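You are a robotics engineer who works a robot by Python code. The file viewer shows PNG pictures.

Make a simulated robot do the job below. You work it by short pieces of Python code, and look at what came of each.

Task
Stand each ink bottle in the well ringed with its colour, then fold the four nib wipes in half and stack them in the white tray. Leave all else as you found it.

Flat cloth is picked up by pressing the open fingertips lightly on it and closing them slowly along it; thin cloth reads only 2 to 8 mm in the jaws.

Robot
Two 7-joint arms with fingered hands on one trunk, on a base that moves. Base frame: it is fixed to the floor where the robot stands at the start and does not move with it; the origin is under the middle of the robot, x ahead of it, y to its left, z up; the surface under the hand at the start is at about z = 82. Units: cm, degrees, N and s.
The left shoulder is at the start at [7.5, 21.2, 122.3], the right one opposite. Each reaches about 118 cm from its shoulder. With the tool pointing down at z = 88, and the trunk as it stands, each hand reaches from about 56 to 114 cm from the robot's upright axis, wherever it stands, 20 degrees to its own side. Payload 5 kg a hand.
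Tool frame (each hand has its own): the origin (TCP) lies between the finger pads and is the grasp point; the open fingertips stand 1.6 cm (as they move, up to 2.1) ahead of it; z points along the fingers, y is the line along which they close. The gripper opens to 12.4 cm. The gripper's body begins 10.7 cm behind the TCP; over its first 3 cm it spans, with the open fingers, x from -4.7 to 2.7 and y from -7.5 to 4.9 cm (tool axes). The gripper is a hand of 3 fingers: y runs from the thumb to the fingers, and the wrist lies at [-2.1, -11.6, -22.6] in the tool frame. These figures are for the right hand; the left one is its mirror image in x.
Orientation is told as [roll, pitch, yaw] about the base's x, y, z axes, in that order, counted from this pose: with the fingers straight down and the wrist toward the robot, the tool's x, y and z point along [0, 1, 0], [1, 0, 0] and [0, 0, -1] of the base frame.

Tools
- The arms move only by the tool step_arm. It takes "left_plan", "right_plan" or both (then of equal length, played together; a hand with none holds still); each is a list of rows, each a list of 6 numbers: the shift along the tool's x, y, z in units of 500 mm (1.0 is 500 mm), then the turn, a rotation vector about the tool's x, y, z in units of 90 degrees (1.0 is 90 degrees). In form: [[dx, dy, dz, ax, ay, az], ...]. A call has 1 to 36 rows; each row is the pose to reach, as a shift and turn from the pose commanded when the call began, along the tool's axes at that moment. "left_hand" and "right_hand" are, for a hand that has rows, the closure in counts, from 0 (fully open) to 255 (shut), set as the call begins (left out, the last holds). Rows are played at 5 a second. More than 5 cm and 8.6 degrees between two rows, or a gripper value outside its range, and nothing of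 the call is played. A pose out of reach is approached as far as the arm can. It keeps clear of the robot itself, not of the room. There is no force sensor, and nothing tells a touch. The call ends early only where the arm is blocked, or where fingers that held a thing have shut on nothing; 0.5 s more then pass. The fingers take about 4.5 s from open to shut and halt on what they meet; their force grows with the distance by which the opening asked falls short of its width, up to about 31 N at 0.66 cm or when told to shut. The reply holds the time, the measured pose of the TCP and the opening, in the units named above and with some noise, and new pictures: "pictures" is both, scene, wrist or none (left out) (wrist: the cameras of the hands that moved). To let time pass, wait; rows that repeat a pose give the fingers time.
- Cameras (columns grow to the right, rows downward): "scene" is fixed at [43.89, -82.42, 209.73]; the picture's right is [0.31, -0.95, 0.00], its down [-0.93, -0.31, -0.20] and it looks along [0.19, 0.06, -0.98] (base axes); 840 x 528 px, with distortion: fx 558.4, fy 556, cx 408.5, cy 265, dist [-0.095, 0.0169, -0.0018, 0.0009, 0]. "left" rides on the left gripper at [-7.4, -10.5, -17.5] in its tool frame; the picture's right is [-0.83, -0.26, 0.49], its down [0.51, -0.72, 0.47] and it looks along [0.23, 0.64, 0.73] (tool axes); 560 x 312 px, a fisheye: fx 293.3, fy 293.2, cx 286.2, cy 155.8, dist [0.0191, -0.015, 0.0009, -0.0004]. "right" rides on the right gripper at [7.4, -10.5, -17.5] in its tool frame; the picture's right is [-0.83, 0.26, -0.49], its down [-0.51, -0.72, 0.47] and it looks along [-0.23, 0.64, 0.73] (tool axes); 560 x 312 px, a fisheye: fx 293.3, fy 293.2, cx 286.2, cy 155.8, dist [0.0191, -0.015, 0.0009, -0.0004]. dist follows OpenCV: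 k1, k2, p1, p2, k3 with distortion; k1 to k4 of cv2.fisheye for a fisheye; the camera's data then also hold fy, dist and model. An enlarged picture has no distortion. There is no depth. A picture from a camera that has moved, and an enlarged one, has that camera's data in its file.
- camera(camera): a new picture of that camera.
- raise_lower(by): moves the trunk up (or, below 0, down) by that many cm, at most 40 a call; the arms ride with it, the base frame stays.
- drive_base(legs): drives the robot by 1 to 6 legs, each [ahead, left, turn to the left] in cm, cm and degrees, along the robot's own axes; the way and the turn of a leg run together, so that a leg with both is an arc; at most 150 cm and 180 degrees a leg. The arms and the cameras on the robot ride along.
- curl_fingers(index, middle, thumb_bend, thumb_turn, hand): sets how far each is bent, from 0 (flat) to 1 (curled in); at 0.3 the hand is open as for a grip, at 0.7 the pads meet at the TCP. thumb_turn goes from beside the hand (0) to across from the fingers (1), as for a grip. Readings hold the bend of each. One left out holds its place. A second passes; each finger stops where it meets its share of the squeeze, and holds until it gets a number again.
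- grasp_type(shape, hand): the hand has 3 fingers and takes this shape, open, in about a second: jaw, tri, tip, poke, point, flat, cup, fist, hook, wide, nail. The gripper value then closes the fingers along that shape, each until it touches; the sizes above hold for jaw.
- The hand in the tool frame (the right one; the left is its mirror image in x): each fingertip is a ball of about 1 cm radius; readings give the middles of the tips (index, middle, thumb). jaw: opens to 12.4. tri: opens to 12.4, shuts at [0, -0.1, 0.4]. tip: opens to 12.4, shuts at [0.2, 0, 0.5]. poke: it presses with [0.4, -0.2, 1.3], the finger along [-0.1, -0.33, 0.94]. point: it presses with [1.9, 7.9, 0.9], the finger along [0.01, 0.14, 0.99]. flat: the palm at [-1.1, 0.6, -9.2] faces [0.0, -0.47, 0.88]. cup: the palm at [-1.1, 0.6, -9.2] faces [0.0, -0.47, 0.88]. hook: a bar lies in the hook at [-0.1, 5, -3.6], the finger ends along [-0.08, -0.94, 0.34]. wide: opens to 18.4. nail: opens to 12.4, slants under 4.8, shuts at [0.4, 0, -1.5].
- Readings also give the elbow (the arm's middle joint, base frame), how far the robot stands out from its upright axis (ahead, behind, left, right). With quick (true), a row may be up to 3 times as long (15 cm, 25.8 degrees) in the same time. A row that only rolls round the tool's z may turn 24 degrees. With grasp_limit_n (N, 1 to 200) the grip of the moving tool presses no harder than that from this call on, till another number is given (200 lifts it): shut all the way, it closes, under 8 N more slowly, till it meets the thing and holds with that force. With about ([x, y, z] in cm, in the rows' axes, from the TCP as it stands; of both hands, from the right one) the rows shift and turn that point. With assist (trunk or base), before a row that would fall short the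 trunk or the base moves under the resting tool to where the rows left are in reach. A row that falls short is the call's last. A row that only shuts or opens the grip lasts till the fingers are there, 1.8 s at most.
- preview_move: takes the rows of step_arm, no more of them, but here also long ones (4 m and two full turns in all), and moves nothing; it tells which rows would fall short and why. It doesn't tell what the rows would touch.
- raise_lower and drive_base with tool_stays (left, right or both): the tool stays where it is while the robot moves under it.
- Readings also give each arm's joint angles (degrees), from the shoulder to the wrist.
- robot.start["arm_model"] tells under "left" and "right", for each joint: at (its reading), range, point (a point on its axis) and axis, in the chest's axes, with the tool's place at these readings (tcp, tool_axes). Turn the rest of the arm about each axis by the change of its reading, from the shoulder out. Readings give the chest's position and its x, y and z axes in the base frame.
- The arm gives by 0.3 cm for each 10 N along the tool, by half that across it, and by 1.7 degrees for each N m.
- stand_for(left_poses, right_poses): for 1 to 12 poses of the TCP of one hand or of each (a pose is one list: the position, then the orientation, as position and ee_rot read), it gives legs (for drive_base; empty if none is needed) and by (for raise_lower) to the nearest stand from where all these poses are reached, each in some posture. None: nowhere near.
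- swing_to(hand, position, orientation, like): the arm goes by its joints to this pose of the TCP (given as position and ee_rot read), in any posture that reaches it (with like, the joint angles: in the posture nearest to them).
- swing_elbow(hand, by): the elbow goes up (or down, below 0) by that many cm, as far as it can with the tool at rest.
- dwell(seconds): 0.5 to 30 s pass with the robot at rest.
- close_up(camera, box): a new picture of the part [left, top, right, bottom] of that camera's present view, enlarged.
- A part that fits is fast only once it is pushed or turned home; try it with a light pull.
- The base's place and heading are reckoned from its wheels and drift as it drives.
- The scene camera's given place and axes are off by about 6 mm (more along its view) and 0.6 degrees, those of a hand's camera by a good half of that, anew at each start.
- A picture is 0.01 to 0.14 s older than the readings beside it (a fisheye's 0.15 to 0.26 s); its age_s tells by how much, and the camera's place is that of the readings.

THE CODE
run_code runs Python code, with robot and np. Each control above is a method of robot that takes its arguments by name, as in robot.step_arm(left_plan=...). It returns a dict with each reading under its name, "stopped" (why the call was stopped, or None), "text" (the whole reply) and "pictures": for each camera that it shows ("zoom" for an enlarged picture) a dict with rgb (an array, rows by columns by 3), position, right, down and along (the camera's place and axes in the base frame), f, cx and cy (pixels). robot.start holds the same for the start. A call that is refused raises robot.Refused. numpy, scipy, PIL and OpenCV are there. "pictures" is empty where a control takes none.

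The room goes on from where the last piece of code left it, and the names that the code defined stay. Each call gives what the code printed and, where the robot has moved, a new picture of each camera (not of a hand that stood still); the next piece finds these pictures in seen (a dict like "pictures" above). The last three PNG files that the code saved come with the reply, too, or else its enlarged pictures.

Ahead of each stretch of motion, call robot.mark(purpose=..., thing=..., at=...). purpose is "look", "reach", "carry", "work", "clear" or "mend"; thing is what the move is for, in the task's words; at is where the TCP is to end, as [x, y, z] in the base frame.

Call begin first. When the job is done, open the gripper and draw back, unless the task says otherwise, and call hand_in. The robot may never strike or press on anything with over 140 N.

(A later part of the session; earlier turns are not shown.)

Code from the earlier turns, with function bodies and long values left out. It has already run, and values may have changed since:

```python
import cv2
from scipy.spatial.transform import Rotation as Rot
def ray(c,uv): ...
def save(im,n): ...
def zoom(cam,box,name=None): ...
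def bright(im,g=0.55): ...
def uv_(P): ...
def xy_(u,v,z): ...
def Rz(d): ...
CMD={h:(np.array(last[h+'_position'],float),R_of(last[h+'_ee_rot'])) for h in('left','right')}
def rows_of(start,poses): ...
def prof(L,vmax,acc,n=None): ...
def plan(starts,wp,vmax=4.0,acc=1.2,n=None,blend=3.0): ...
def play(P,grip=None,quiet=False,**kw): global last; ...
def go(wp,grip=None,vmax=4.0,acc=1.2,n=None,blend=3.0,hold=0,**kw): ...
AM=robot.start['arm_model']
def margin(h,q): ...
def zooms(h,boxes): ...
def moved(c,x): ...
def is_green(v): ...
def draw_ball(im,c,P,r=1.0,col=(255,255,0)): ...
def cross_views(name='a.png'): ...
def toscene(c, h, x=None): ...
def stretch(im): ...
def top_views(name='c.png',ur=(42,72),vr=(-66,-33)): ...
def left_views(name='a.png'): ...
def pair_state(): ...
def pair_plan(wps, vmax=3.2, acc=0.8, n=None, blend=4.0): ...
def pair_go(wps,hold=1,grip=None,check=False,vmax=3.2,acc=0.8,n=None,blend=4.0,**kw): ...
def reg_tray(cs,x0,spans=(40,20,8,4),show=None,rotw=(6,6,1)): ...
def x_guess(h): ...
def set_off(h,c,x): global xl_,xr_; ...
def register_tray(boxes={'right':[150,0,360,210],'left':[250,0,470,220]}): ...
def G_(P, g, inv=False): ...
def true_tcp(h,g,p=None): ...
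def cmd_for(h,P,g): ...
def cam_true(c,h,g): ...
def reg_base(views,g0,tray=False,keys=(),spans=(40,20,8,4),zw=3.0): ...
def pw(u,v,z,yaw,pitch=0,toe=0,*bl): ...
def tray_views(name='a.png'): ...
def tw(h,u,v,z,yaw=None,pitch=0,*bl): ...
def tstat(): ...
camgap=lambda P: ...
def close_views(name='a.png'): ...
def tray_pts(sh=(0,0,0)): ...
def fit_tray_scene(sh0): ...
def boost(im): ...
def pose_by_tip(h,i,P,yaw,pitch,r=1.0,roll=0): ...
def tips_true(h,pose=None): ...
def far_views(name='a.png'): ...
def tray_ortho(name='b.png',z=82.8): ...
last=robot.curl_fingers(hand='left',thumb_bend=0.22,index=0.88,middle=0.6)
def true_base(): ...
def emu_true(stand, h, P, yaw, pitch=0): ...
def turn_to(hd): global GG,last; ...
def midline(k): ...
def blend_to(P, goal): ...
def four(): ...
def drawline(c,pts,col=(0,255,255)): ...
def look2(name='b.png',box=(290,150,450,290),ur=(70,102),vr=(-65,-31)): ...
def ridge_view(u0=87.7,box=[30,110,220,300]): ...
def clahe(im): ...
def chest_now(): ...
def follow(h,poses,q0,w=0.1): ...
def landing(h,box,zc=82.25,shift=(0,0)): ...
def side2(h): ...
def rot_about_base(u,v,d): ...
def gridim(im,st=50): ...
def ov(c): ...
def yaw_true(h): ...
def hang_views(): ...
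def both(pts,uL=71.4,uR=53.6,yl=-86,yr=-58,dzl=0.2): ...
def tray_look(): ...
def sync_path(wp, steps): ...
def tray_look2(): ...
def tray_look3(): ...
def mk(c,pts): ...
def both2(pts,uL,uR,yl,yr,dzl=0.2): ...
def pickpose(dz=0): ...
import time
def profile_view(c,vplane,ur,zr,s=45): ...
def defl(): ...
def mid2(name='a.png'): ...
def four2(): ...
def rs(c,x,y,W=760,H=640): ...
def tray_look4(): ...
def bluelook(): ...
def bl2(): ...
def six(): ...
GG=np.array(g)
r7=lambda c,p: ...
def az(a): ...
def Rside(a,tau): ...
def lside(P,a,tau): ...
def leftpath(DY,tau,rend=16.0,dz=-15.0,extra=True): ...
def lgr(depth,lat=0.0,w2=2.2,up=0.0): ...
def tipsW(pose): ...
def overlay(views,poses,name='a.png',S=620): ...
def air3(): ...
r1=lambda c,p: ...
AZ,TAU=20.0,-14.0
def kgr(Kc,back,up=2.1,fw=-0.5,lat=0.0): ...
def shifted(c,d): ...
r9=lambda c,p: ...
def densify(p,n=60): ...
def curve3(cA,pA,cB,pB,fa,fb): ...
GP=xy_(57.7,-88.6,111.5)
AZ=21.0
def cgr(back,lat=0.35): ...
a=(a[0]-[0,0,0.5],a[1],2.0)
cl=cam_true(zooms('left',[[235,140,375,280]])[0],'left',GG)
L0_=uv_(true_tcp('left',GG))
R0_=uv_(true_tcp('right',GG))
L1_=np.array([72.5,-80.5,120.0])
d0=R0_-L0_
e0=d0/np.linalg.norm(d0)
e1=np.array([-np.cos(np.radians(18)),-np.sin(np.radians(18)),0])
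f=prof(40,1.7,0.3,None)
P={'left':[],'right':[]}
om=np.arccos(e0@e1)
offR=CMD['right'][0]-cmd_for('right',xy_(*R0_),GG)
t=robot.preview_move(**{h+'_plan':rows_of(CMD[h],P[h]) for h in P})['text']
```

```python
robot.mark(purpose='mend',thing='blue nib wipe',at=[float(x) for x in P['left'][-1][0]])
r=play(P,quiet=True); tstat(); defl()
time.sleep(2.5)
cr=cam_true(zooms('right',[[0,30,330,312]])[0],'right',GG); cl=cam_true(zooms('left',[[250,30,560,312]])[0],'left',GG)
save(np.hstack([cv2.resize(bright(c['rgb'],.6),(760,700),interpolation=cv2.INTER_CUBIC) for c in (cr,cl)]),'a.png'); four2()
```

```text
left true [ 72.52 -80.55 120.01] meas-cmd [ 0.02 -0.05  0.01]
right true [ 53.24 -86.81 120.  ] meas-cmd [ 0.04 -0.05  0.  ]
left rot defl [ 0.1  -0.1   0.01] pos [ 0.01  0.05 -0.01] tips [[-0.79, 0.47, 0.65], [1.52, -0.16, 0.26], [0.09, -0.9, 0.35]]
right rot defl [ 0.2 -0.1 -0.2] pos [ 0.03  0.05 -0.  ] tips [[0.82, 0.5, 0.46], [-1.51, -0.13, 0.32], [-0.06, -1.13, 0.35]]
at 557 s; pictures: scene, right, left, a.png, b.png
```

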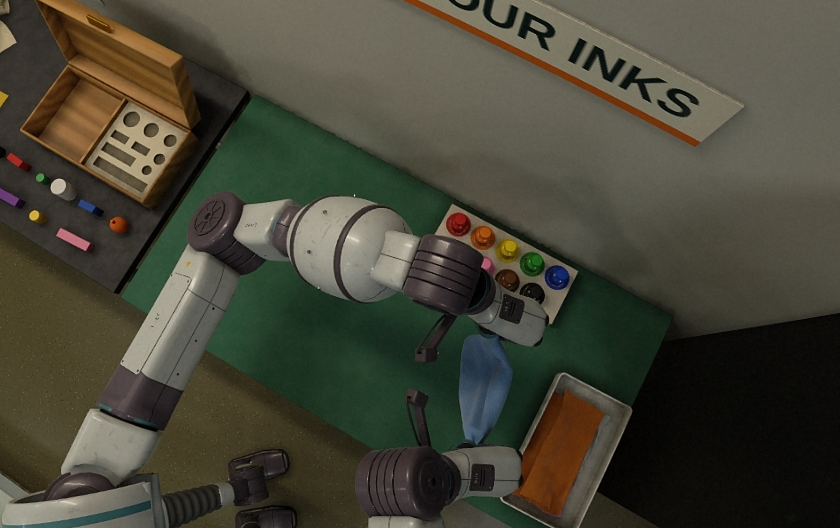

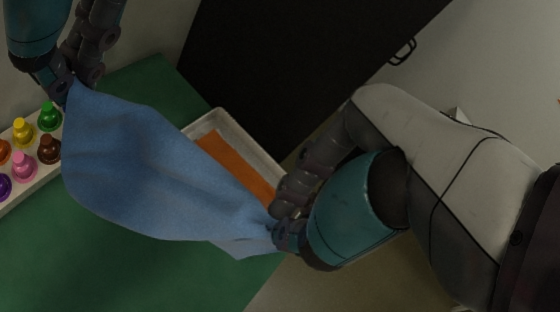

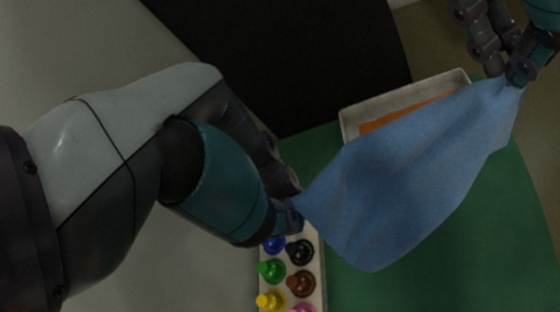

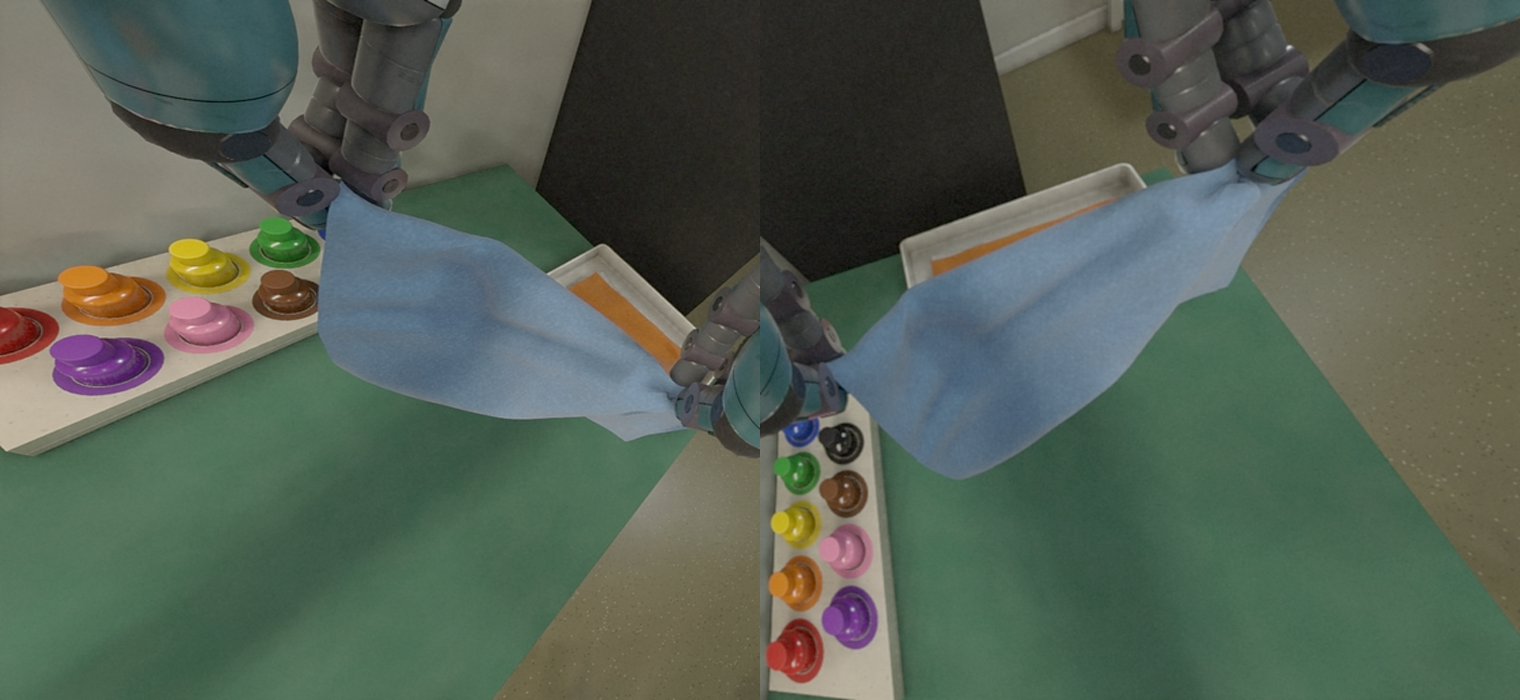

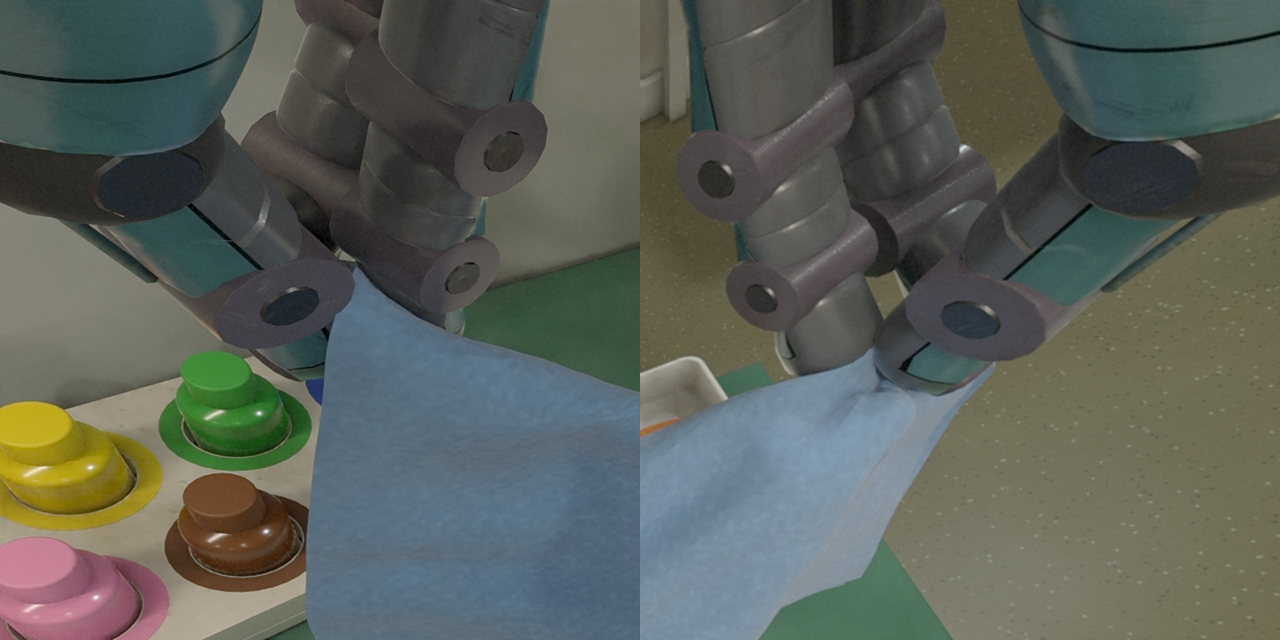

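```python
import inspect
for c in ['scene','left','right']:
    p=robot.camera(camera=c)['pictures'][c]; save(p['rgb'],c+'.png')
tstat()
```

```text
left true [ 72.52 -80.55 120.01] meas-cmd [ 0.02 -0.05  0.01]
right true [ 53.24 -86.81 120.  ] meas-cmd [ 0.04 -0.05  0.  ]
at 557 s; pictures: scene.png, left.png, right.png
```

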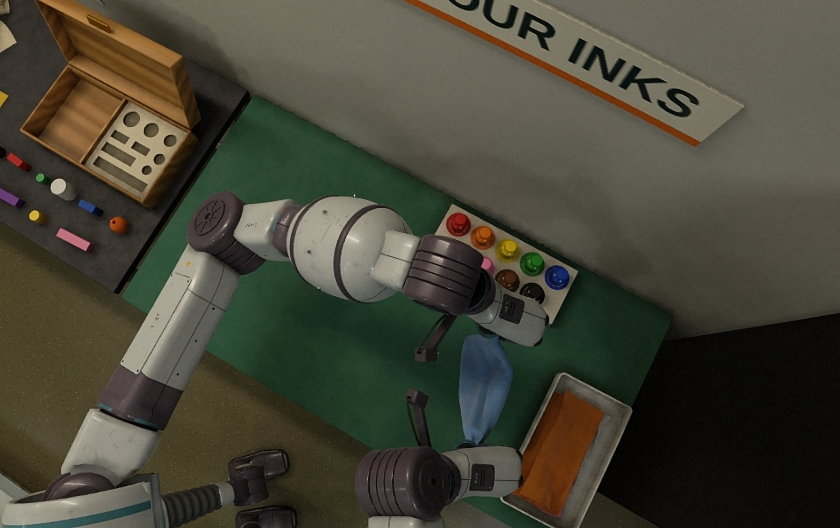

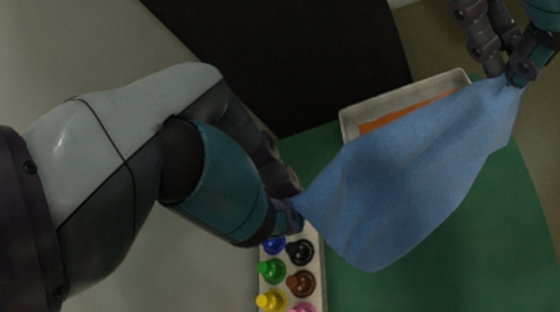

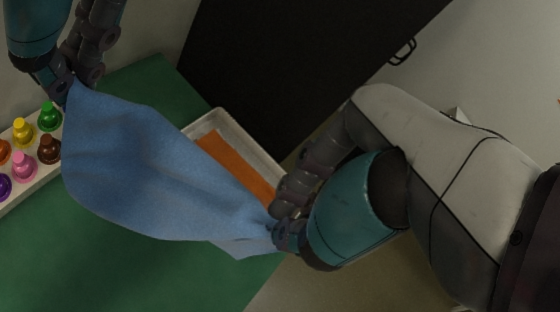

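```python
def RsideR(a,tau):
    z=-az(a)*np.cos(np.radians(tau))-np.array([0,0,np.sin(np.radians(tau))]); y=az(a+90); return Rz(-GG[2])@np.c_[np.cross(y,z),y,z]
def rside(P,a,tau): return (cmd_for('right',P,GG),RsideR(a,tau))
print({k:v for k,v in last.items() if k not in('pictures','text')})
```

```text
{'stopped': None, 'time_s': 557.4, 'left_position': [59.43, -91.31, 119.66], 'left_ee_rot': [-0.1, 0.1, -82.1], 'left_grip_width': 0.0, 'left_shape': 'jaw', 'left_bend': [0.68, 0.72, 0.7, 1.0], 'left_fingertips': [[-0.79, 0.47, 0.65], [1.52, -0.16, 0.26], [0.09, -0.9, 0.35]], 'left_joint angles': [99.2, 60.1, -39.5, 100.0, 78.6, -88.6, 9.8], 'left_elbow': [59.01, -43.01, 117.21], 'right_position': [39.8, -94.22, 119.74], 'right_ee_rot': [-0.1, -0.4, -78.7], 'right_grip_width': 0.0, 'right_shape': 'jaw', 'right_bend': [0.71, 0.73, 0.69, 1.0], 'right_fingertips': [[0.82, 0.5, 0.46], [-1.51, -0.13, 0.32], [-0.06, -1.13, 0.35]], 'right_joint angles': [143.6, 6.6, -94.0, 96.3, 79.4, -97.5, 105.7], 'right_elbow': [-5.0, -101.21, 143.41], "left joints allow a turn about the tool's z of": [140.0, -60.0], "right joints allow a turn about the tool's z of": [110.0, -240.0], 'trunk travel left (down, up)': [-42.3, 14.0], 'robot x, y, heading': [-10.57, -46.14, -59.7], 'stands out': [80.0, 26.0, 71.0, 30.0], 'chest position': [-7.76, -50.68, 123.82], 'chest axes': [[0.4453, -0.7623, -0.4697], [0.8635, 0.5044, 0.0], [0.2369, -0.4056, 0.8828]]}
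at 557 s; pictures: none, as the robot has not moved
```

```python
ch=(np.array(last['chest position']),np.array(last['chest axes']).T)
qR=np.array(last['right_joint angles']); print(AM['right']['range'])
for a in(-200,-180,-163,-145,-125):
  for tau in (0,20,40):
    K=xy_(69.5,-81.5,98.5)
    R=RsideR(a,tau); zt=Rz(GG[2])@R[:,2]
    wp={'right':[rside(K-zt*12,a,tau),rside(K,a,tau)]}
    P=plan(CMD,wp,4.0,1.2)
    o=follow('right',P['right'],qR)
    t=robot.preview_move(right_plan=rows_of(CMD['right'],P['right']))['text']
    print(a,tau,len(o),'err',round(max(x[1] for x in o),2),'marg',round(min(margin('right',x[0]) for x in o)),o[-1][0].round(0),'elbow',uv_(o[-1][2][3]).round(0),'wrist',uv_(o[-1][2][5]).round(0),'OK' if 'fall short' not in t else t[:150])
```

```text
[[-66.0, 170.0], [-23.0, 147.0], [-147.0, 147.0], [2.0, 144.0], [-164.0, 164.0], [-115.0, 115.0], [-172.0, 172.0]]
-200 0 21 err 0.01 marg 0 [ 77.  -9. -82.  84. -43. -93. 172.] elbow [ 19. -86.  92.] wrist [ 55. -61.  96.] OK
-200 20 19 err 2.63 marg 0 [  96.   -9.  -93.   88.   -5. -104.  172.] elbow [ 24. -92. 105.] wrist [ 56. -61. 104.] right hand would fall short: row 13, 14 (row 13: joint 6, 7 at its end (1 is at the shoulder); short by 0.8 cm and 3.0 degrees; another posture of the
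-200 40 16 err 0.02 marg 0 [ 111.  -11.  -98.   85.   28. -104.  170.] elbow [ 27. -92. 117.] wrist [ 59. -62. 111.] OK
-180 0 20 err 0.01 marg 0 [ 78.   1. -82.  93. -37. -73. 172.] elbow [ 14. -93.  93.] wrist [ 50. -68.  96.] OK
-180 20 18 err 0.01 marg 0 [102.   1. -98.  97.  -1. -85. 172.] elbow [ 20. -99. 109.] wrist [ 51. -68. 104.] OK
-180 40 15 err 0.0 marg 2 [ 121.   -4. -107.   94.   32.  -83.  169.] elbow [ 24. -98. 124.] wrist [ 54. -68. 111.] OK
-163 0 20 err 0.01 marg 0 [ 79.   8. -80.  96. -33. -52. 172.] elbow [ 10. -97.  93.] wrist [ 48. -75.  96.] OK
-163 20 17 err 0.0 marg 2 [ 105.    8. -100.  100.   -1.  -64.  170.] elbow [  16. -104.  112.] wrist [ 49. -75. 104.] OK
-163 40 15 err 0.0 marg 18 [ 116.    4. -102.   98.   25.  -68.  154.] elbow [  19. -102.  120.] wrist [ 52. -74. 111.] OK
-145 0 20 err 0.0 marg 10 [ 77.  12. -73.  93. -23. -25. 161.] elbow [  7. -98.  93.] wrist [ 48. -83.  96.] OK
-145 20 18 err 0.0 marg 18 [ 95.  14. -86.  97.   5. -39. 146.] elbow [  10. -105.  105.] wrist [ 49. -83. 104.] OK
-145 40 15 err 0.0 marg 18 [109.  10. -95.  97.  28. -50. 132.] elbow [  15. -105.  116.] wrist [ 52. -81. 111.] OK
-125 0 21 err 0.0 marg 18 [ 89.  14. -82.  83.  48.   3. 103.] elbow [   9. -103.  100.] wrist [ 51. -91.  96.] OK
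-125 20 18 err 0.0 marg 18 [ 95.  15. -83.  88.  52. -17.  94.] elbow [  10. -105.  105.] wrist [ 52. -91. 104.] OK
-125 40 16 err 0.0 marg 18 [106.  13. -89.  90.  53. -33.  93.] elbow [  13. -106.  113.] wrist [ 54. -88. 111.] OK
at 557 s; pictures: scene
```

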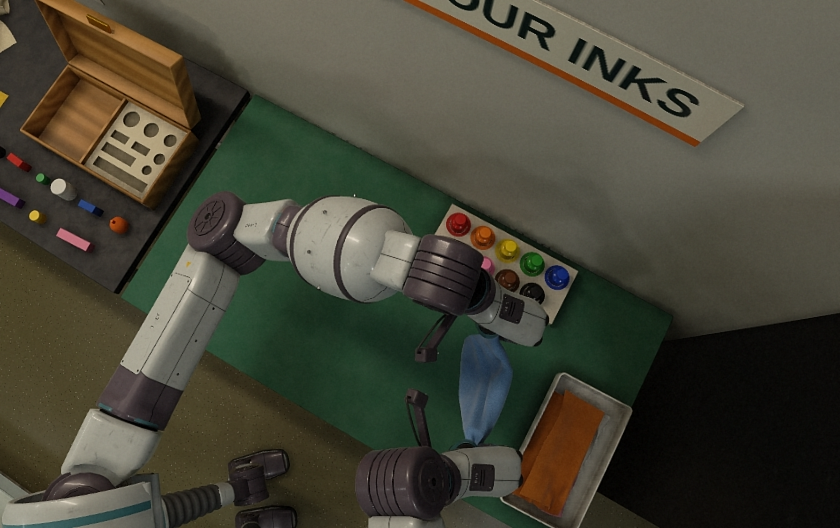

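```python
a,tau=-150,20
K=xy_(65.5,-81,101.5); zt=Rz(GG[2])@RsideR(a,tau)[:,2]
wp={'right':[rside(K-zt*14,a,tau)],'left':[tw('left',69,-80,124)]}
P=plan(CMD,wp,4.0,1.0)
for h in P: P[h]=[CMD[h]]*3+P[h]+[P[h][-1]]*2
print(len(P['right']),'camgap',camgap(P))
t=robot.preview_move(**{h+'_plan':rows_of(CMD[h],P[h]) for h in P})['text']; print(t[:300])
if 'fall short' not in t and camgap(P)>4.6:
    robot.mark(purpose='reach',thing='blue nib wipe (second corner)',at=[float(x) for x in P['right'][-1][0]])
    r=play(P,{'right':190})
    tstat()
```

```text
20 camgap 5.708676173488996
every row is in reach
left fingertips at the last pose, as now bent (base frame): [[55.3, -90.8, 123.1], [57.5, -89.9, 123.4], [56.0, -89.3, 123.3]]
right fingertips at the last pose, as now bent (base frame): [[41.5, -95.3, 106.7], [40.3, -95.0, 104.6], [40.4, -94.0, 106.0]]
right uv [ 58.26 -85.5  106.04] rot [70.1, 0.0, -69.1] w 3.11 q [99.7, 33.1, -84.8, 120.9, 9.2, -48.3, 147.9] elb [  -3.33 -111.87  109.98] tips [[0.87, 2.54, 0.44], [-1.64, 2.53, 0.53], [0.06, -2.73, 0.45]]
left uv [ 72.5  -77.66 123.68] rot [-0.1, 0.1, -82.1] w 0.0 q [103.3, 59.6, -39.6, 103.0, 80.2, -92.6, 14.1] elb [ 66.48 -31.49 118.89] tips [[-0.79, 0.47, 0.65], [1.52, -0.16, 0.26], [0.09, -0.9, 0.35]]
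t 562.6 stopped None base [-10.57, -46.14, -59.7] chest [-7.78, -50.66, 123.81]
left true [ 69.01 -80.04 124.03] meas-cmd [ 0.   -0.05  0.03]
right true [ 54.13 -87.65 106.3 ] meas-cmd [ 0.01 -0.08  0.02]
at 563 s; pictures: scene, right, left
```

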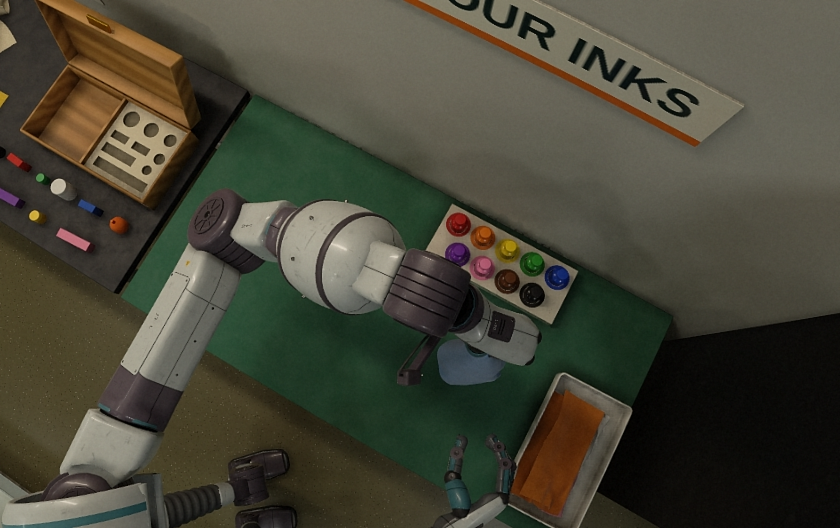

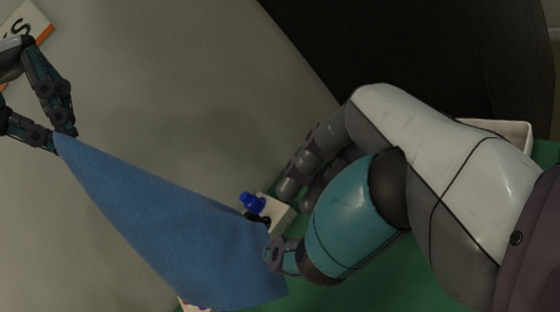

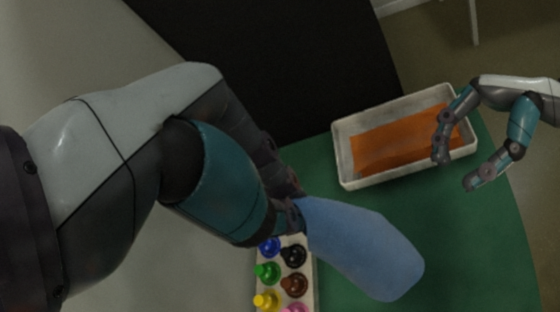

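```python
zR=zoom('right',[30,110,330,312]); zL=zoom('left',[270,170,450,312]); zS=zoom('scene',[420,310,530,400])
def show(c,name,W=900,g=.6):
    im=bright(c['rgb'],g); h,w=im.shape[:2]; k=W/w; im=cv2.resize(im,None,fx=k,fy=k,interpolation=cv2.INTER_CUBIC); save(im,name); return k
kR=show(zR,'a.png');kL=show(zL,'b.png');kS=show(zS,'c.png',700); print(kR,kL,kS,zR['rgb'].shape,zL['rgb'].shape,zS['rgb'].shape)
```

```text
1.6071428571428572 1.6071428571428572 0.8333333333333334 (560, 560, 3) (560, 560, 3) (526, 840, 3)
at 566 s; pictures: a.png, b.png, c.png
```

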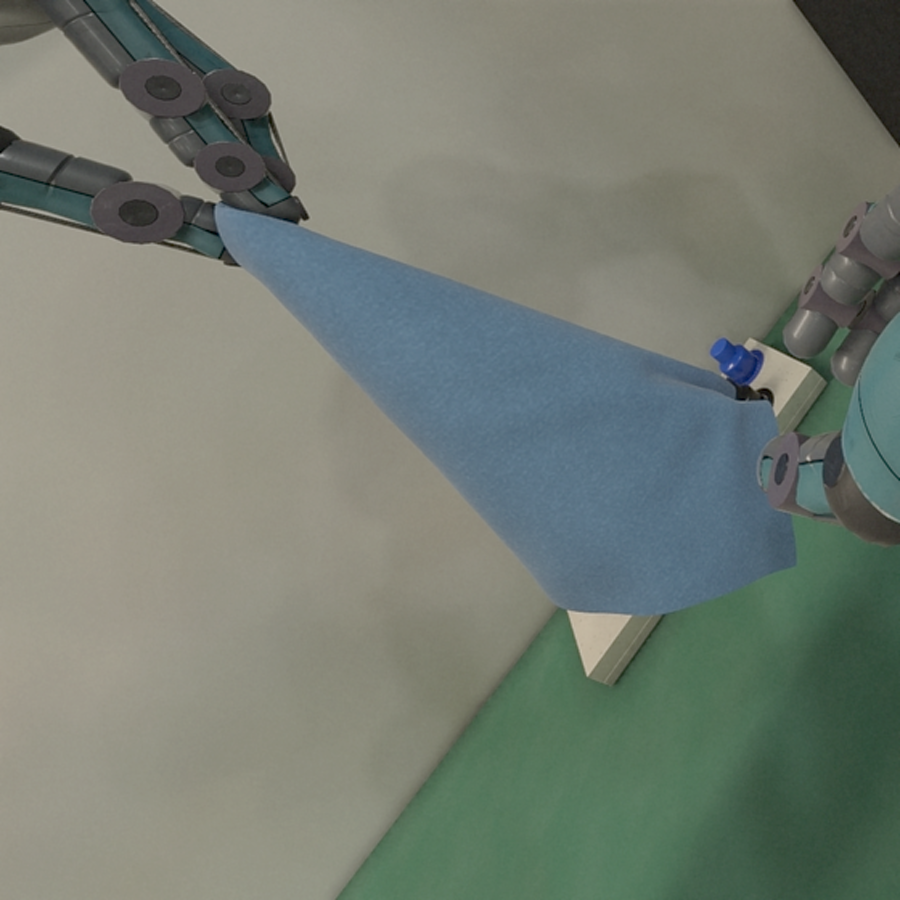

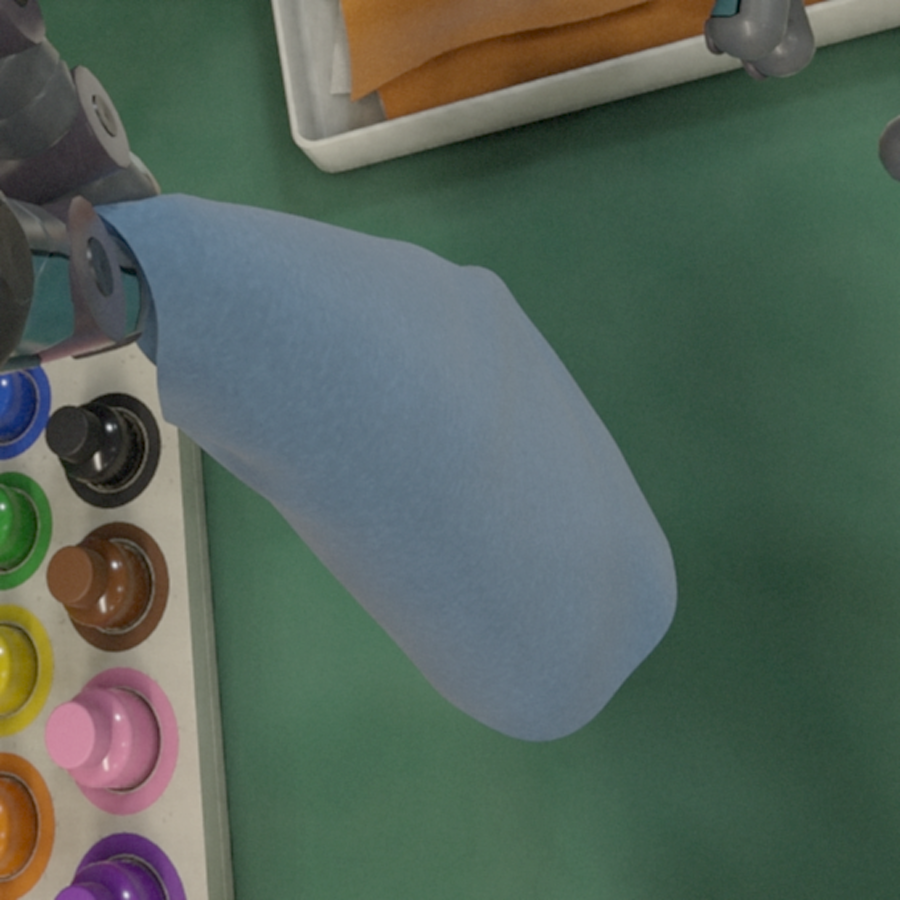

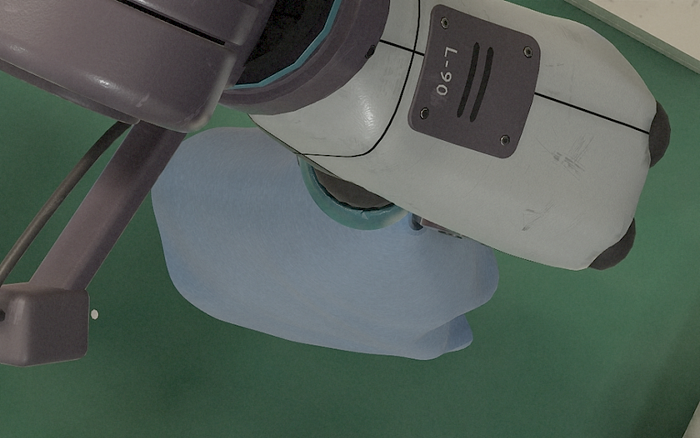

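```python
cR=cam_true(zR,'right',GG); cL=cam_true(zL,'left',GG)
G0=true_tcp('left',GG)
def sph(c,q,r,C=None):
    C=G0 if C is None else C
    d=ray(c,q)[0]; o=np.array(c['position'])-C; b=d@o; D=b*b-(o@o-r*r)
    if D<0: return None
    return [uv_(np.array(c['position'])+d*t).round(1) for t in(-b-np.sqrt(D),-b+np.sqrt(D))]
fR=lambda x,y:((x+.5)/kR-.5,(y+.5)/kR-.5)
print('camR',uv_(cR['position']),'camL',uv_(cL['position']))
for nm,q,r in [('D',(795,565),31),('bump',(770,402),25),('bump2',(735,398),23.5),('leftsil',(560,605),23.5),('mid',(660,615),26)]:
    print('R',nm,sph(cR,fR(*q),r))
for nm,q,r in [('corner',(165,420),22),('kink',(270,500),22.5),('sil1',(450,700),23),('sil2',(540,740),24),('sil3',(675,600),26),('bump',(490,270),25),('bump2',(410,243),23)]:
    print('L',nm,sph(cL,fR(*q),r))
z2=zoom('left',[285,190,345,260]); show(z2,'a.png',800,.5); z3=zoom('right',[30,110,110,180]); show(z3,'b.png',800,.5)
```

```text
camR [ 36.75 -85.86 119.78] camL [ 59.18 -71.7  140.98]
R D [array([ 39.2, -85.4, 117.3]), array([ 62.8, -80.8,  93.7])]
R bump [array([ 48. , -86.3, 112. ]), array([ 64.9, -87. , 100.4])]
R bump2 [array([ 49.9, -85.9, 111.6]), array([ 66.4, -86. , 101.4])]
R leftsil [array([ 48.3, -80.6, 112.9]), array([ 66.7, -72.2, 102. ])]
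R mid [array([ 45.7, -82.3, 112.8]), array([ 63.1, -75.3,  99.2])]
L corner [array([ 58.9, -71.5, 141.6]), array([ 76.8, -82.3, 103.6])]
L kink [array([ 58.8, -71.5, 142.1]), array([ 73.9, -79.7, 102.1])]
L sil1 [array([ 58.7, -71.6, 142.8]), array([ 69.1, -73.8, 101.9])]
L sil2 [array([ 58.6, -71.6, 144. ]), array([ 67. , -72.8, 101.2])]
L sil3 [array([ 58.7, -71.1, 146.2]), array([ 62.8, -76.2,  99.1])]
L bump [array([ 58.6, -70.4, 144.6]), array([ 65.9, -86.6, 100.1])]
L bump2 [array([ 58.8, -71.1, 142.6]), array([ 67.9, -87.3, 102.2])]
at 566 s; pictures: a.png, b.png
```

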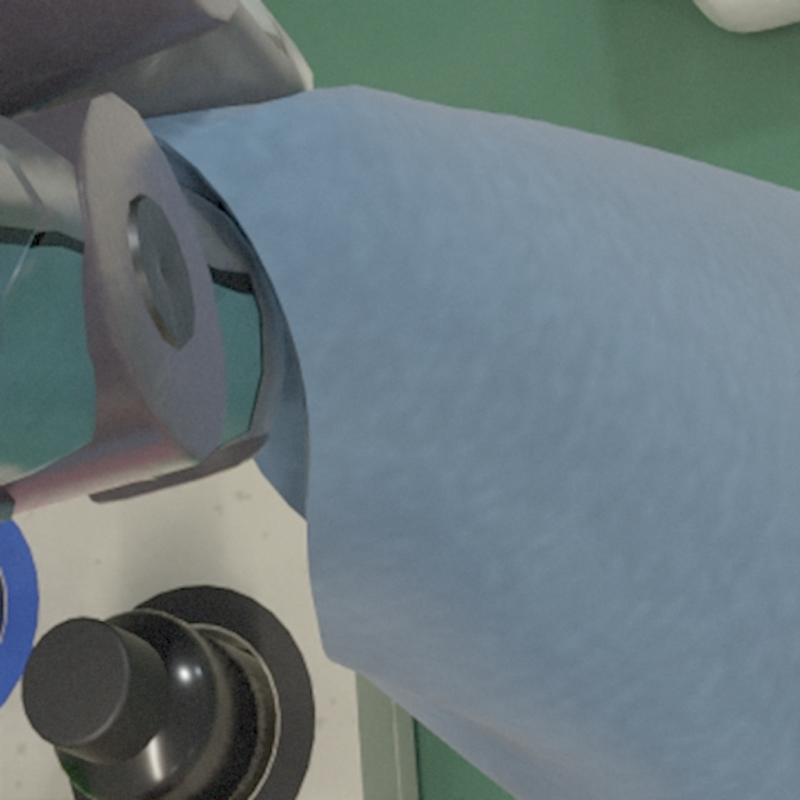

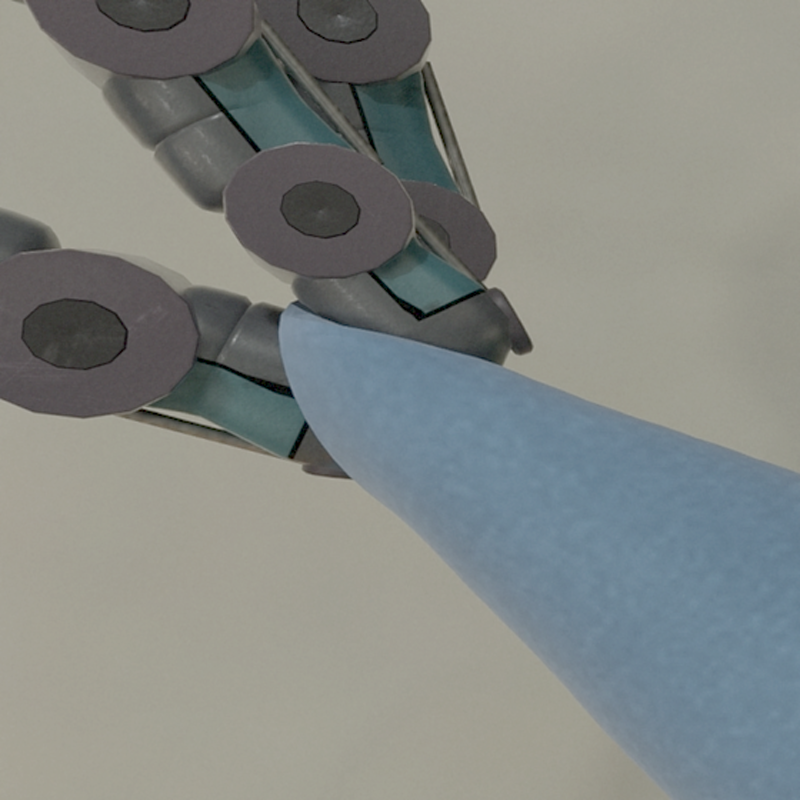

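```python
ch=(np.array(last['chest position']),np.array(last['chest axes']).T)
qL=np.array(last['left_joint angles']); qR=np.array(last['right_joint angles']); print(qL,qR,AM['left']['range'])
def yawpath(u,v,z,y1,n=28):
    p0,R0=CMD['left']; p1=cmd_for('left',xy_(u,v,z),GG); y0=yaw_true('left'); f=prof(1,1,1/4,n) if False else np.linspace(0,1,n+1)[1:]
    return [(p0+(p1-p0)*t,Rz((y1-y0)*t)@R0) for t in f]
for (u,v,z) in [(69,-80,124),(69,-80,118),(72,-70,118),(74,-55,118),(62,-85,118)]:
    for y1 in (80,110,130):
        P=yawpath(u,v,z,y1)
        t=robot.preview_move(left_plan=rows_of(CMD['left'],P))['text']
        print((u,v,z),y1,'OK' if 'fall short' not in t else t[:330].replace('\n',' '))
```

```text
[103.3  59.6 -39.6 103.   80.2 -92.6  14.1] [ 99.7  33.1 -84.8 120.9   9.2 -48.3 147.9] [[-66.0, 170.0], [-23.0, 147.0], [-147.0, 147.0], [2.0, 144.0], [-164.0, 164.0], [-115.0, 115.0], [-172.0, 172.0]]
(69, -80, 124) 80 OK
(69, -80, 124) 110 left hand would fall short: row 28 (row 28: joint 3, 6 at its end (1 is at the shoulder); short by 0.2 cm and 28.0 degrees; another posture of the arm reaches the last pose; with assist the robot looks for a place from which the rows are in reach) left fingertips at the last pose, as now bent (base frame): [[56.7, -89.6, 123.1],
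(69, -80, 124) 130 left hand would fall short: row 25, 26, 27, 28 (row 25: joint 3, 6 at its end (1 is at the shoulder); short by 0.2 cm and 28.0 degrees; another posture of the arm reaches the last pose; with assist the robot looks for a place from which the rows are in reach) left fingertips at the last pose, as now bent (base frame): [[56.5, -8
(69, -80, 118) 80 OK
(69, -80, 118) 110 left hand would fall short: row 27 (row 27: joint 3, 7 at its end (1 is at the shoulder); short by 0.3 cm and 4.0 degrees; another posture of the arm reaches the last pose; with assist the robot looks for a place from which the rows are in reach) left fingertips at the last pose, as now bent (base frame): [[56.7, -89.6, 117.1], 
(69, -80, 118) 130 left hand would fall short: row 25 (row 25: joint 6, 7 at its end (1 is at the shoulder); short by 0.1 cm and 4.0 degrees; another posture of the arm reaches the last pose; with assist the robot looks for a place from which the rows are in reach) left fingertips at the last pose, as now bent (base frame): [[56.5, -89.4, 117.1], 
(72, -70, 118) 80 OK
(72, -70, 118) 110 left hand would fall short: row 27, 28 (row 27: joint 3, 7 at its end (1 is at the shoulder); short by 0.3 cm and 4.0 degrees; another posture of the arm reaches the last pose; with assist the robot looks for a place from which the rows are in reach) left fingertips at the last pose, as now bent (base frame): [[61.3, -80.2, 117.
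(72, -70, 118) 130 left hand would fall short: row 25 (row 25: joint 6, 7 at its end (1 is at the shoulder); short by 0.2 cm and 6.0 degrees; another posture of the arm reaches the last pose; with assist the robot looks for a place from which the rows are in reach) left fingertips at the last pose, as now bent (base frame): [[61.0, -80.0, 117.1], 
(74, -55, 118) 80 left hand would fall short: row 21, 22, 23, 24, 25, 26, 27, 28 (row 21: joint 1, 6 at its end (1 is at the shoulder); short by 0.6 cm and 3.0 degrees; another posture of the arm reaches the last pose; with assist the robot looks for a place from which the rows are in reach) left fingertips at the last pose, as now bent (base fra
(74, -55, 118) 110 left hand would fall short: row 19, 20, 21, 22, 23, 24, 25, 26, 27, 28 (row 19: joint 1, 6 at its end (1 is at the shoulder); short by 1.0 cm and 7.0 degrees; another posture of the arm reaches the last pose; with assist the robot looks for a place from which the rows are in reach) left fingertips at the last pose, as now bent (
(74, -55, 118) 130 left hand would fall short: row 18, 19, 20, 21, 22, 23, 24, 25, 26, 27, 28 (row 18: joint 1, 6 at its end (1 is at the shoulder); short by 1.2 cm and 8.0 degrees; another posture of the arm reaches the last pose; with assist the robot looks for a place from which the rows are in reach) left fingertips at the last pose, as now be
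(62, -85, 118) 80 OK
(62, -85, 118) 110 left hand would fall short: row 26, 27, 28 (row 26: joint 3, 7 at its end (1 is at the shoulder); short by 0.3 cm and 3.0 degrees; another posture of the arm reaches the last pose; with assist the robot looks for a place from which the rows are in reach) left fingertips at the last pose, as now bent (base frame): [[49.0, -93.4, 
(62, -85, 118) 130 left hand would fall short: row 24 (row 24: joint 3, 7 at its end (1 is at the shoulder); short by 0.4 cm and 7.0 degrees; another posture of the arm reaches the last pose; with assist the robot looks for a place from which the rows are in reach) left fingertips at the last pose, as now bent (base frame): [[48.8, -93.2, 117.1],
at 566 s; pictures: scene
```

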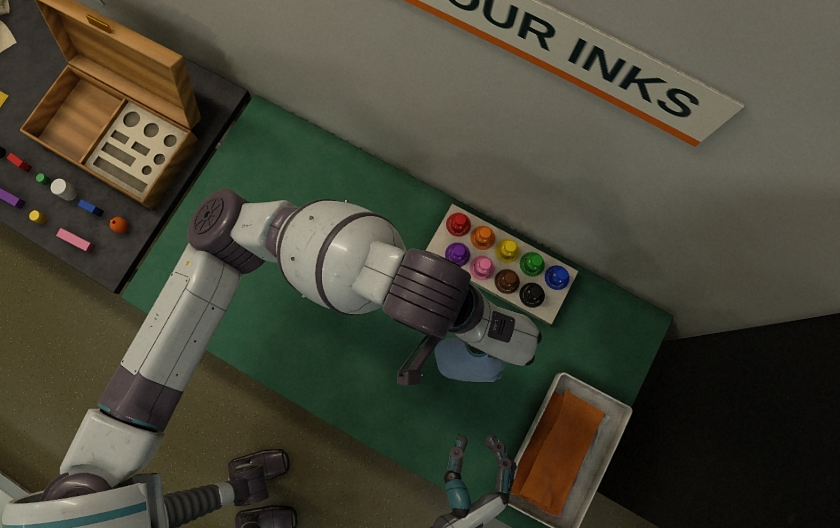

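```python
import re
def firstshort(h,P):
    t=robot.preview_move(**{h+'_plan':rows_of(CMD[h],P)})['text']
    m=re.search(r'fall short: row (\d+)',t)
    return (int(m.group(1)) if m else None),t
def ymax(u,v,z,pitch=0,roll=0):
    p0,R0=CMD['left']; p1=cmd_for('left',xy_(u,v,z),GG); y0=yaw_true('left')
    ys=list(np.linspace(y0,60,17)[1:])+list(np.arange(64,140,4.))
    P=[]
    for y in ys:
        t=min(1,(y-y0)/(60-y0)); P.append((p0+(p1-p0)*t,Rz(y-y0)@R0@Rot.from_rotvec([pitch*t,roll*t,0],degrees=True).as_matrix()))
    k,t=firstshort('left',P); return ys[k-2] if k else ys[-1]
def amin(K,tau,back=0):
    As=list(np.arange(-180,-250,-4.)); R=RsideR(-176,tau)
    P0=plan(CMD,{'right':[rside(K+az(-176)*back,-176,tau)]},n=10)['right']
    P=P0+[rside(K-Rz(GG[2])@RsideR(a,tau)[:,2]*back,a,tau) for a in As]
    k,t=firstshort('right',P); return (As[k-12] if k>11 else None) if k else As[-1]
for (u,v,z) in [(69,-80,122),(75,-90,122),(70,-100,122),(76,-100,122),(62,-100,122)]:
    K=xy_(u-7,v+3,z-21)
    print((u,v,z),'ymax',ymax(u,v,z),[ymax(u,v,z,p,0) for p in(-20,20)],[ymax(u,v,z,0,r) for r in(-20,20)],'amin',[(amin(K,tau),amin(K,tau,7)) for tau in(-15,0,25)])
```

```text
(69, -80, 122) ymax 100.0 [np.float64(64.0), np.float64(96.0)] [np.float64(80.0), np.float64(68.0)] amin [(np.float64(-232.0), np.float64(-232.0)), (np.float64(-232.0), np.float64(-228.0)), (np.float64(-220.0), np.float64(-216.0))]
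(75, -90, 122) ymax 88.0 [np.float64(64.0), np.float64(104.0)] [np.float64(100.0), np.float64(51.687499999999986)] amin [(np.float64(-196.0), np.float64(-212.0)), (np.float64(-236.0), np.float64(-232.0)), (np.float64(-228.0), np.float64(-224.0))]
(70, -100, 122) ymax 76.0 [np.float64(51.687499999999986), np.float64(136.0)] [np.float64(96.0), np.float64(43.374999999999986)] amin [(np.float64(-208.0), np.float64(-228.0)), (np.float64(-248.0), np.float64(-248.0)), (np.float64(-244.0), np.float64(-236.0))]
(76, -100, 122) ymax 72.0 [np.float64(51.687499999999986), np.float64(104.0)] [np.float64(96.0), np.float64(43.374999999999986)] amin [(np.float64(-192.0), np.float64(-200.0)), (np.float64(-236.0), np.float64(-240.0)), (np.float64(-240.0), np.float64(-232.0))]
(62, -100, 122) ymax 88.0 [np.float64(51.687499999999986), np.float64(100.0)] [np.float64(88.0), np.float64(51.687499999999986)] amin [(np.float64(-248.0), np.float64(-248.0)), (np.float64(-248.0), np.float64(-248.0)), (np.float64(-248.0), np.float64(-240.0))]
at 566 s; pictures: scene
```

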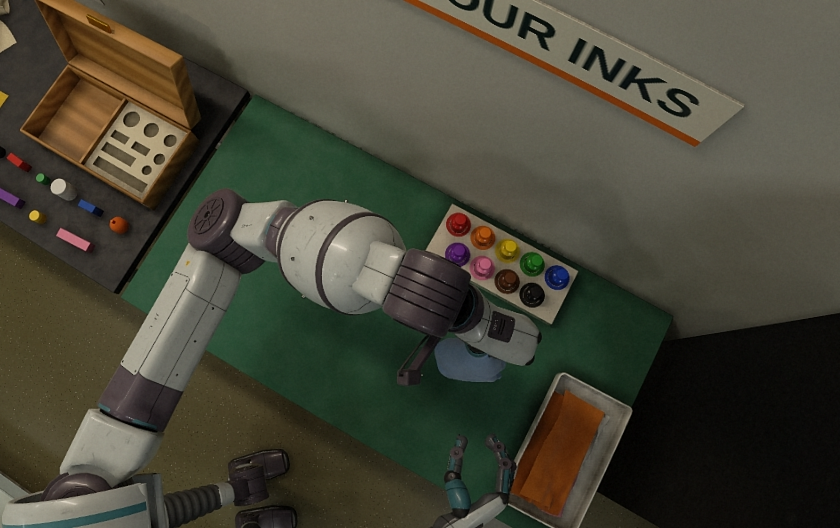

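```python
a,tau=-208,5
K=xy_(62.3,-75.6,101.6); zt=Rz(GG[2])@RsideR(a,tau)[:,2]
wp={'right':[rside(K-zt*12,a,tau)],'left':[tw('left',69,-80,122.5,90)]}
P=plan(CMD,wp,4.0,0.8)
for h in P: P[h]=P[h]+[P[h][-1]]*2
print(len(P['right']),'camgap',camgap(P),'mid yaw',uv_(P['left'][14][1][:,1]))
print('min dist right tcp to axis',min(np.linalg.norm((a_[0]-b_[0])[:2]) for a_,b_ in zip(P['left'],P['right'])))
o=follow('right',P['right'],qR); print(o[-1][0].round(0),o[-1][1],uv_(o[-1][2][3]),uv_(o[-1][2][5]))
t=robot.preview_move(**{h+'_plan':rows_of(CMD[h],P[h]) for h in P})['text']; print(t[:300])
if 'fall short' not in t and camgap(P)>4.6:
    robot.mark(purpose='reach',thing='blue nib wipe (second corner)',at=[float(x) for x in P['right'][-1][0]])
    r=play(P)
    tstat()
```

```text
30 camgap 29.74435063814378 mid yaw [ 0.95  0.3  -0.  ]
min dist right tcp to axis 15.380324164055203
[  62.  -10.  -83.  109.  -61. -115.  149.] 0.0032984446138559845 [ 13.78 -78.8   84.64] [ 39.91 -47.62 102.21]
every row is in reach
left fingertips at the last pose, as now bent (base frame): [[56.9, -89.9, 121.6], [54.5, -90.1, 121.9], [55.8, -91.1, 121.8]]
right fingertips at the last pose, as now bent (base frame): [[39.9, -79.8, 103.3], [39.8, -79.6, 100.8], [42.9, -75.5, 102.4]]
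right uv [ 55.29 -67.96 102.4 ] rot [84.9, 0.1, -127.2] w 3.11 q [59.7, -10.1, -81.8, 108.8, -63.3, -112.7, 147.6] elb [ 12.89 -77.38  83.7 ] tips [[0.87, 2.54, 0.44], [-1.64, 2.53, 0.53], [0.06, -2.73, 0.45]]
left uv [ 72.48 -77.64 122.18] rot [-0.1, -0.2, 80.9] w 0.0 q [162.4, 30.9, -139.4, 79.0, 123.2, -115.6, 166.8] elb [ 57.32 -47.57 150.6 ] tips [[-0.81, 0.54, 0.63], [1.51, -0.23, 0.27], [-0.02, -0.95, 0.39]]
t 572.3 stopped None base [-10.57, -46.14, -59.7] chest [-7.81, -50.63, 123.9]
left true [ 68.99 -80.03 122.53] meas-cmd [-0.02 -0.03  0.03]
right true [ 51.81 -70.02 102.66] meas-cmd [ 0.06 -0.04  0.02]
at 572 s; pictures: scene, right, left
```

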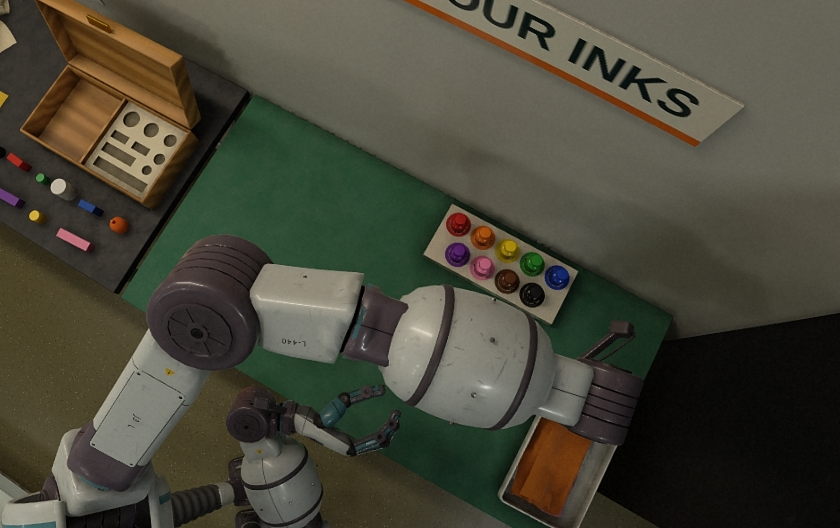

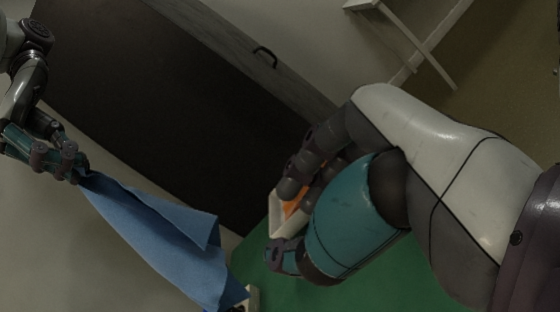

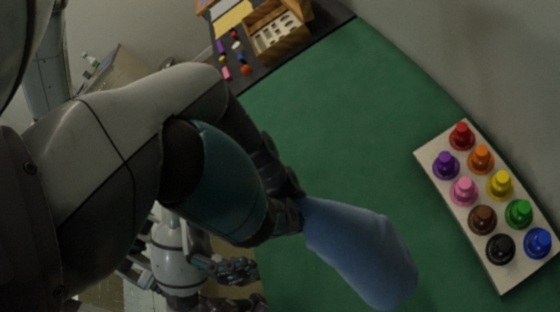

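```python
zR=zoom('right',[60,150,270,312]); zL=zoom('left',[270,170,450,312]); zR2=zoom('right',[150,180,260,290])
kR=show(zR,'a.png',900,.5);kL=show(zL,'b.png',900,.55);k2=show(zR2,'c.png',900,.5)
cR=cam_true(zR,'right',GG); cL=cam_true(zL,'left',GG); cR2=cam_true(zR2,'right',GG); G0=true_tcp('left',GG); print(uv_(cR['position']),uv_(cL['position']))
```

```text
[ 41.52 -52.93 112.09] [ 75.95 -90.97 139.43]
at 573 s; pictures: a.png, b.png, c.png
```

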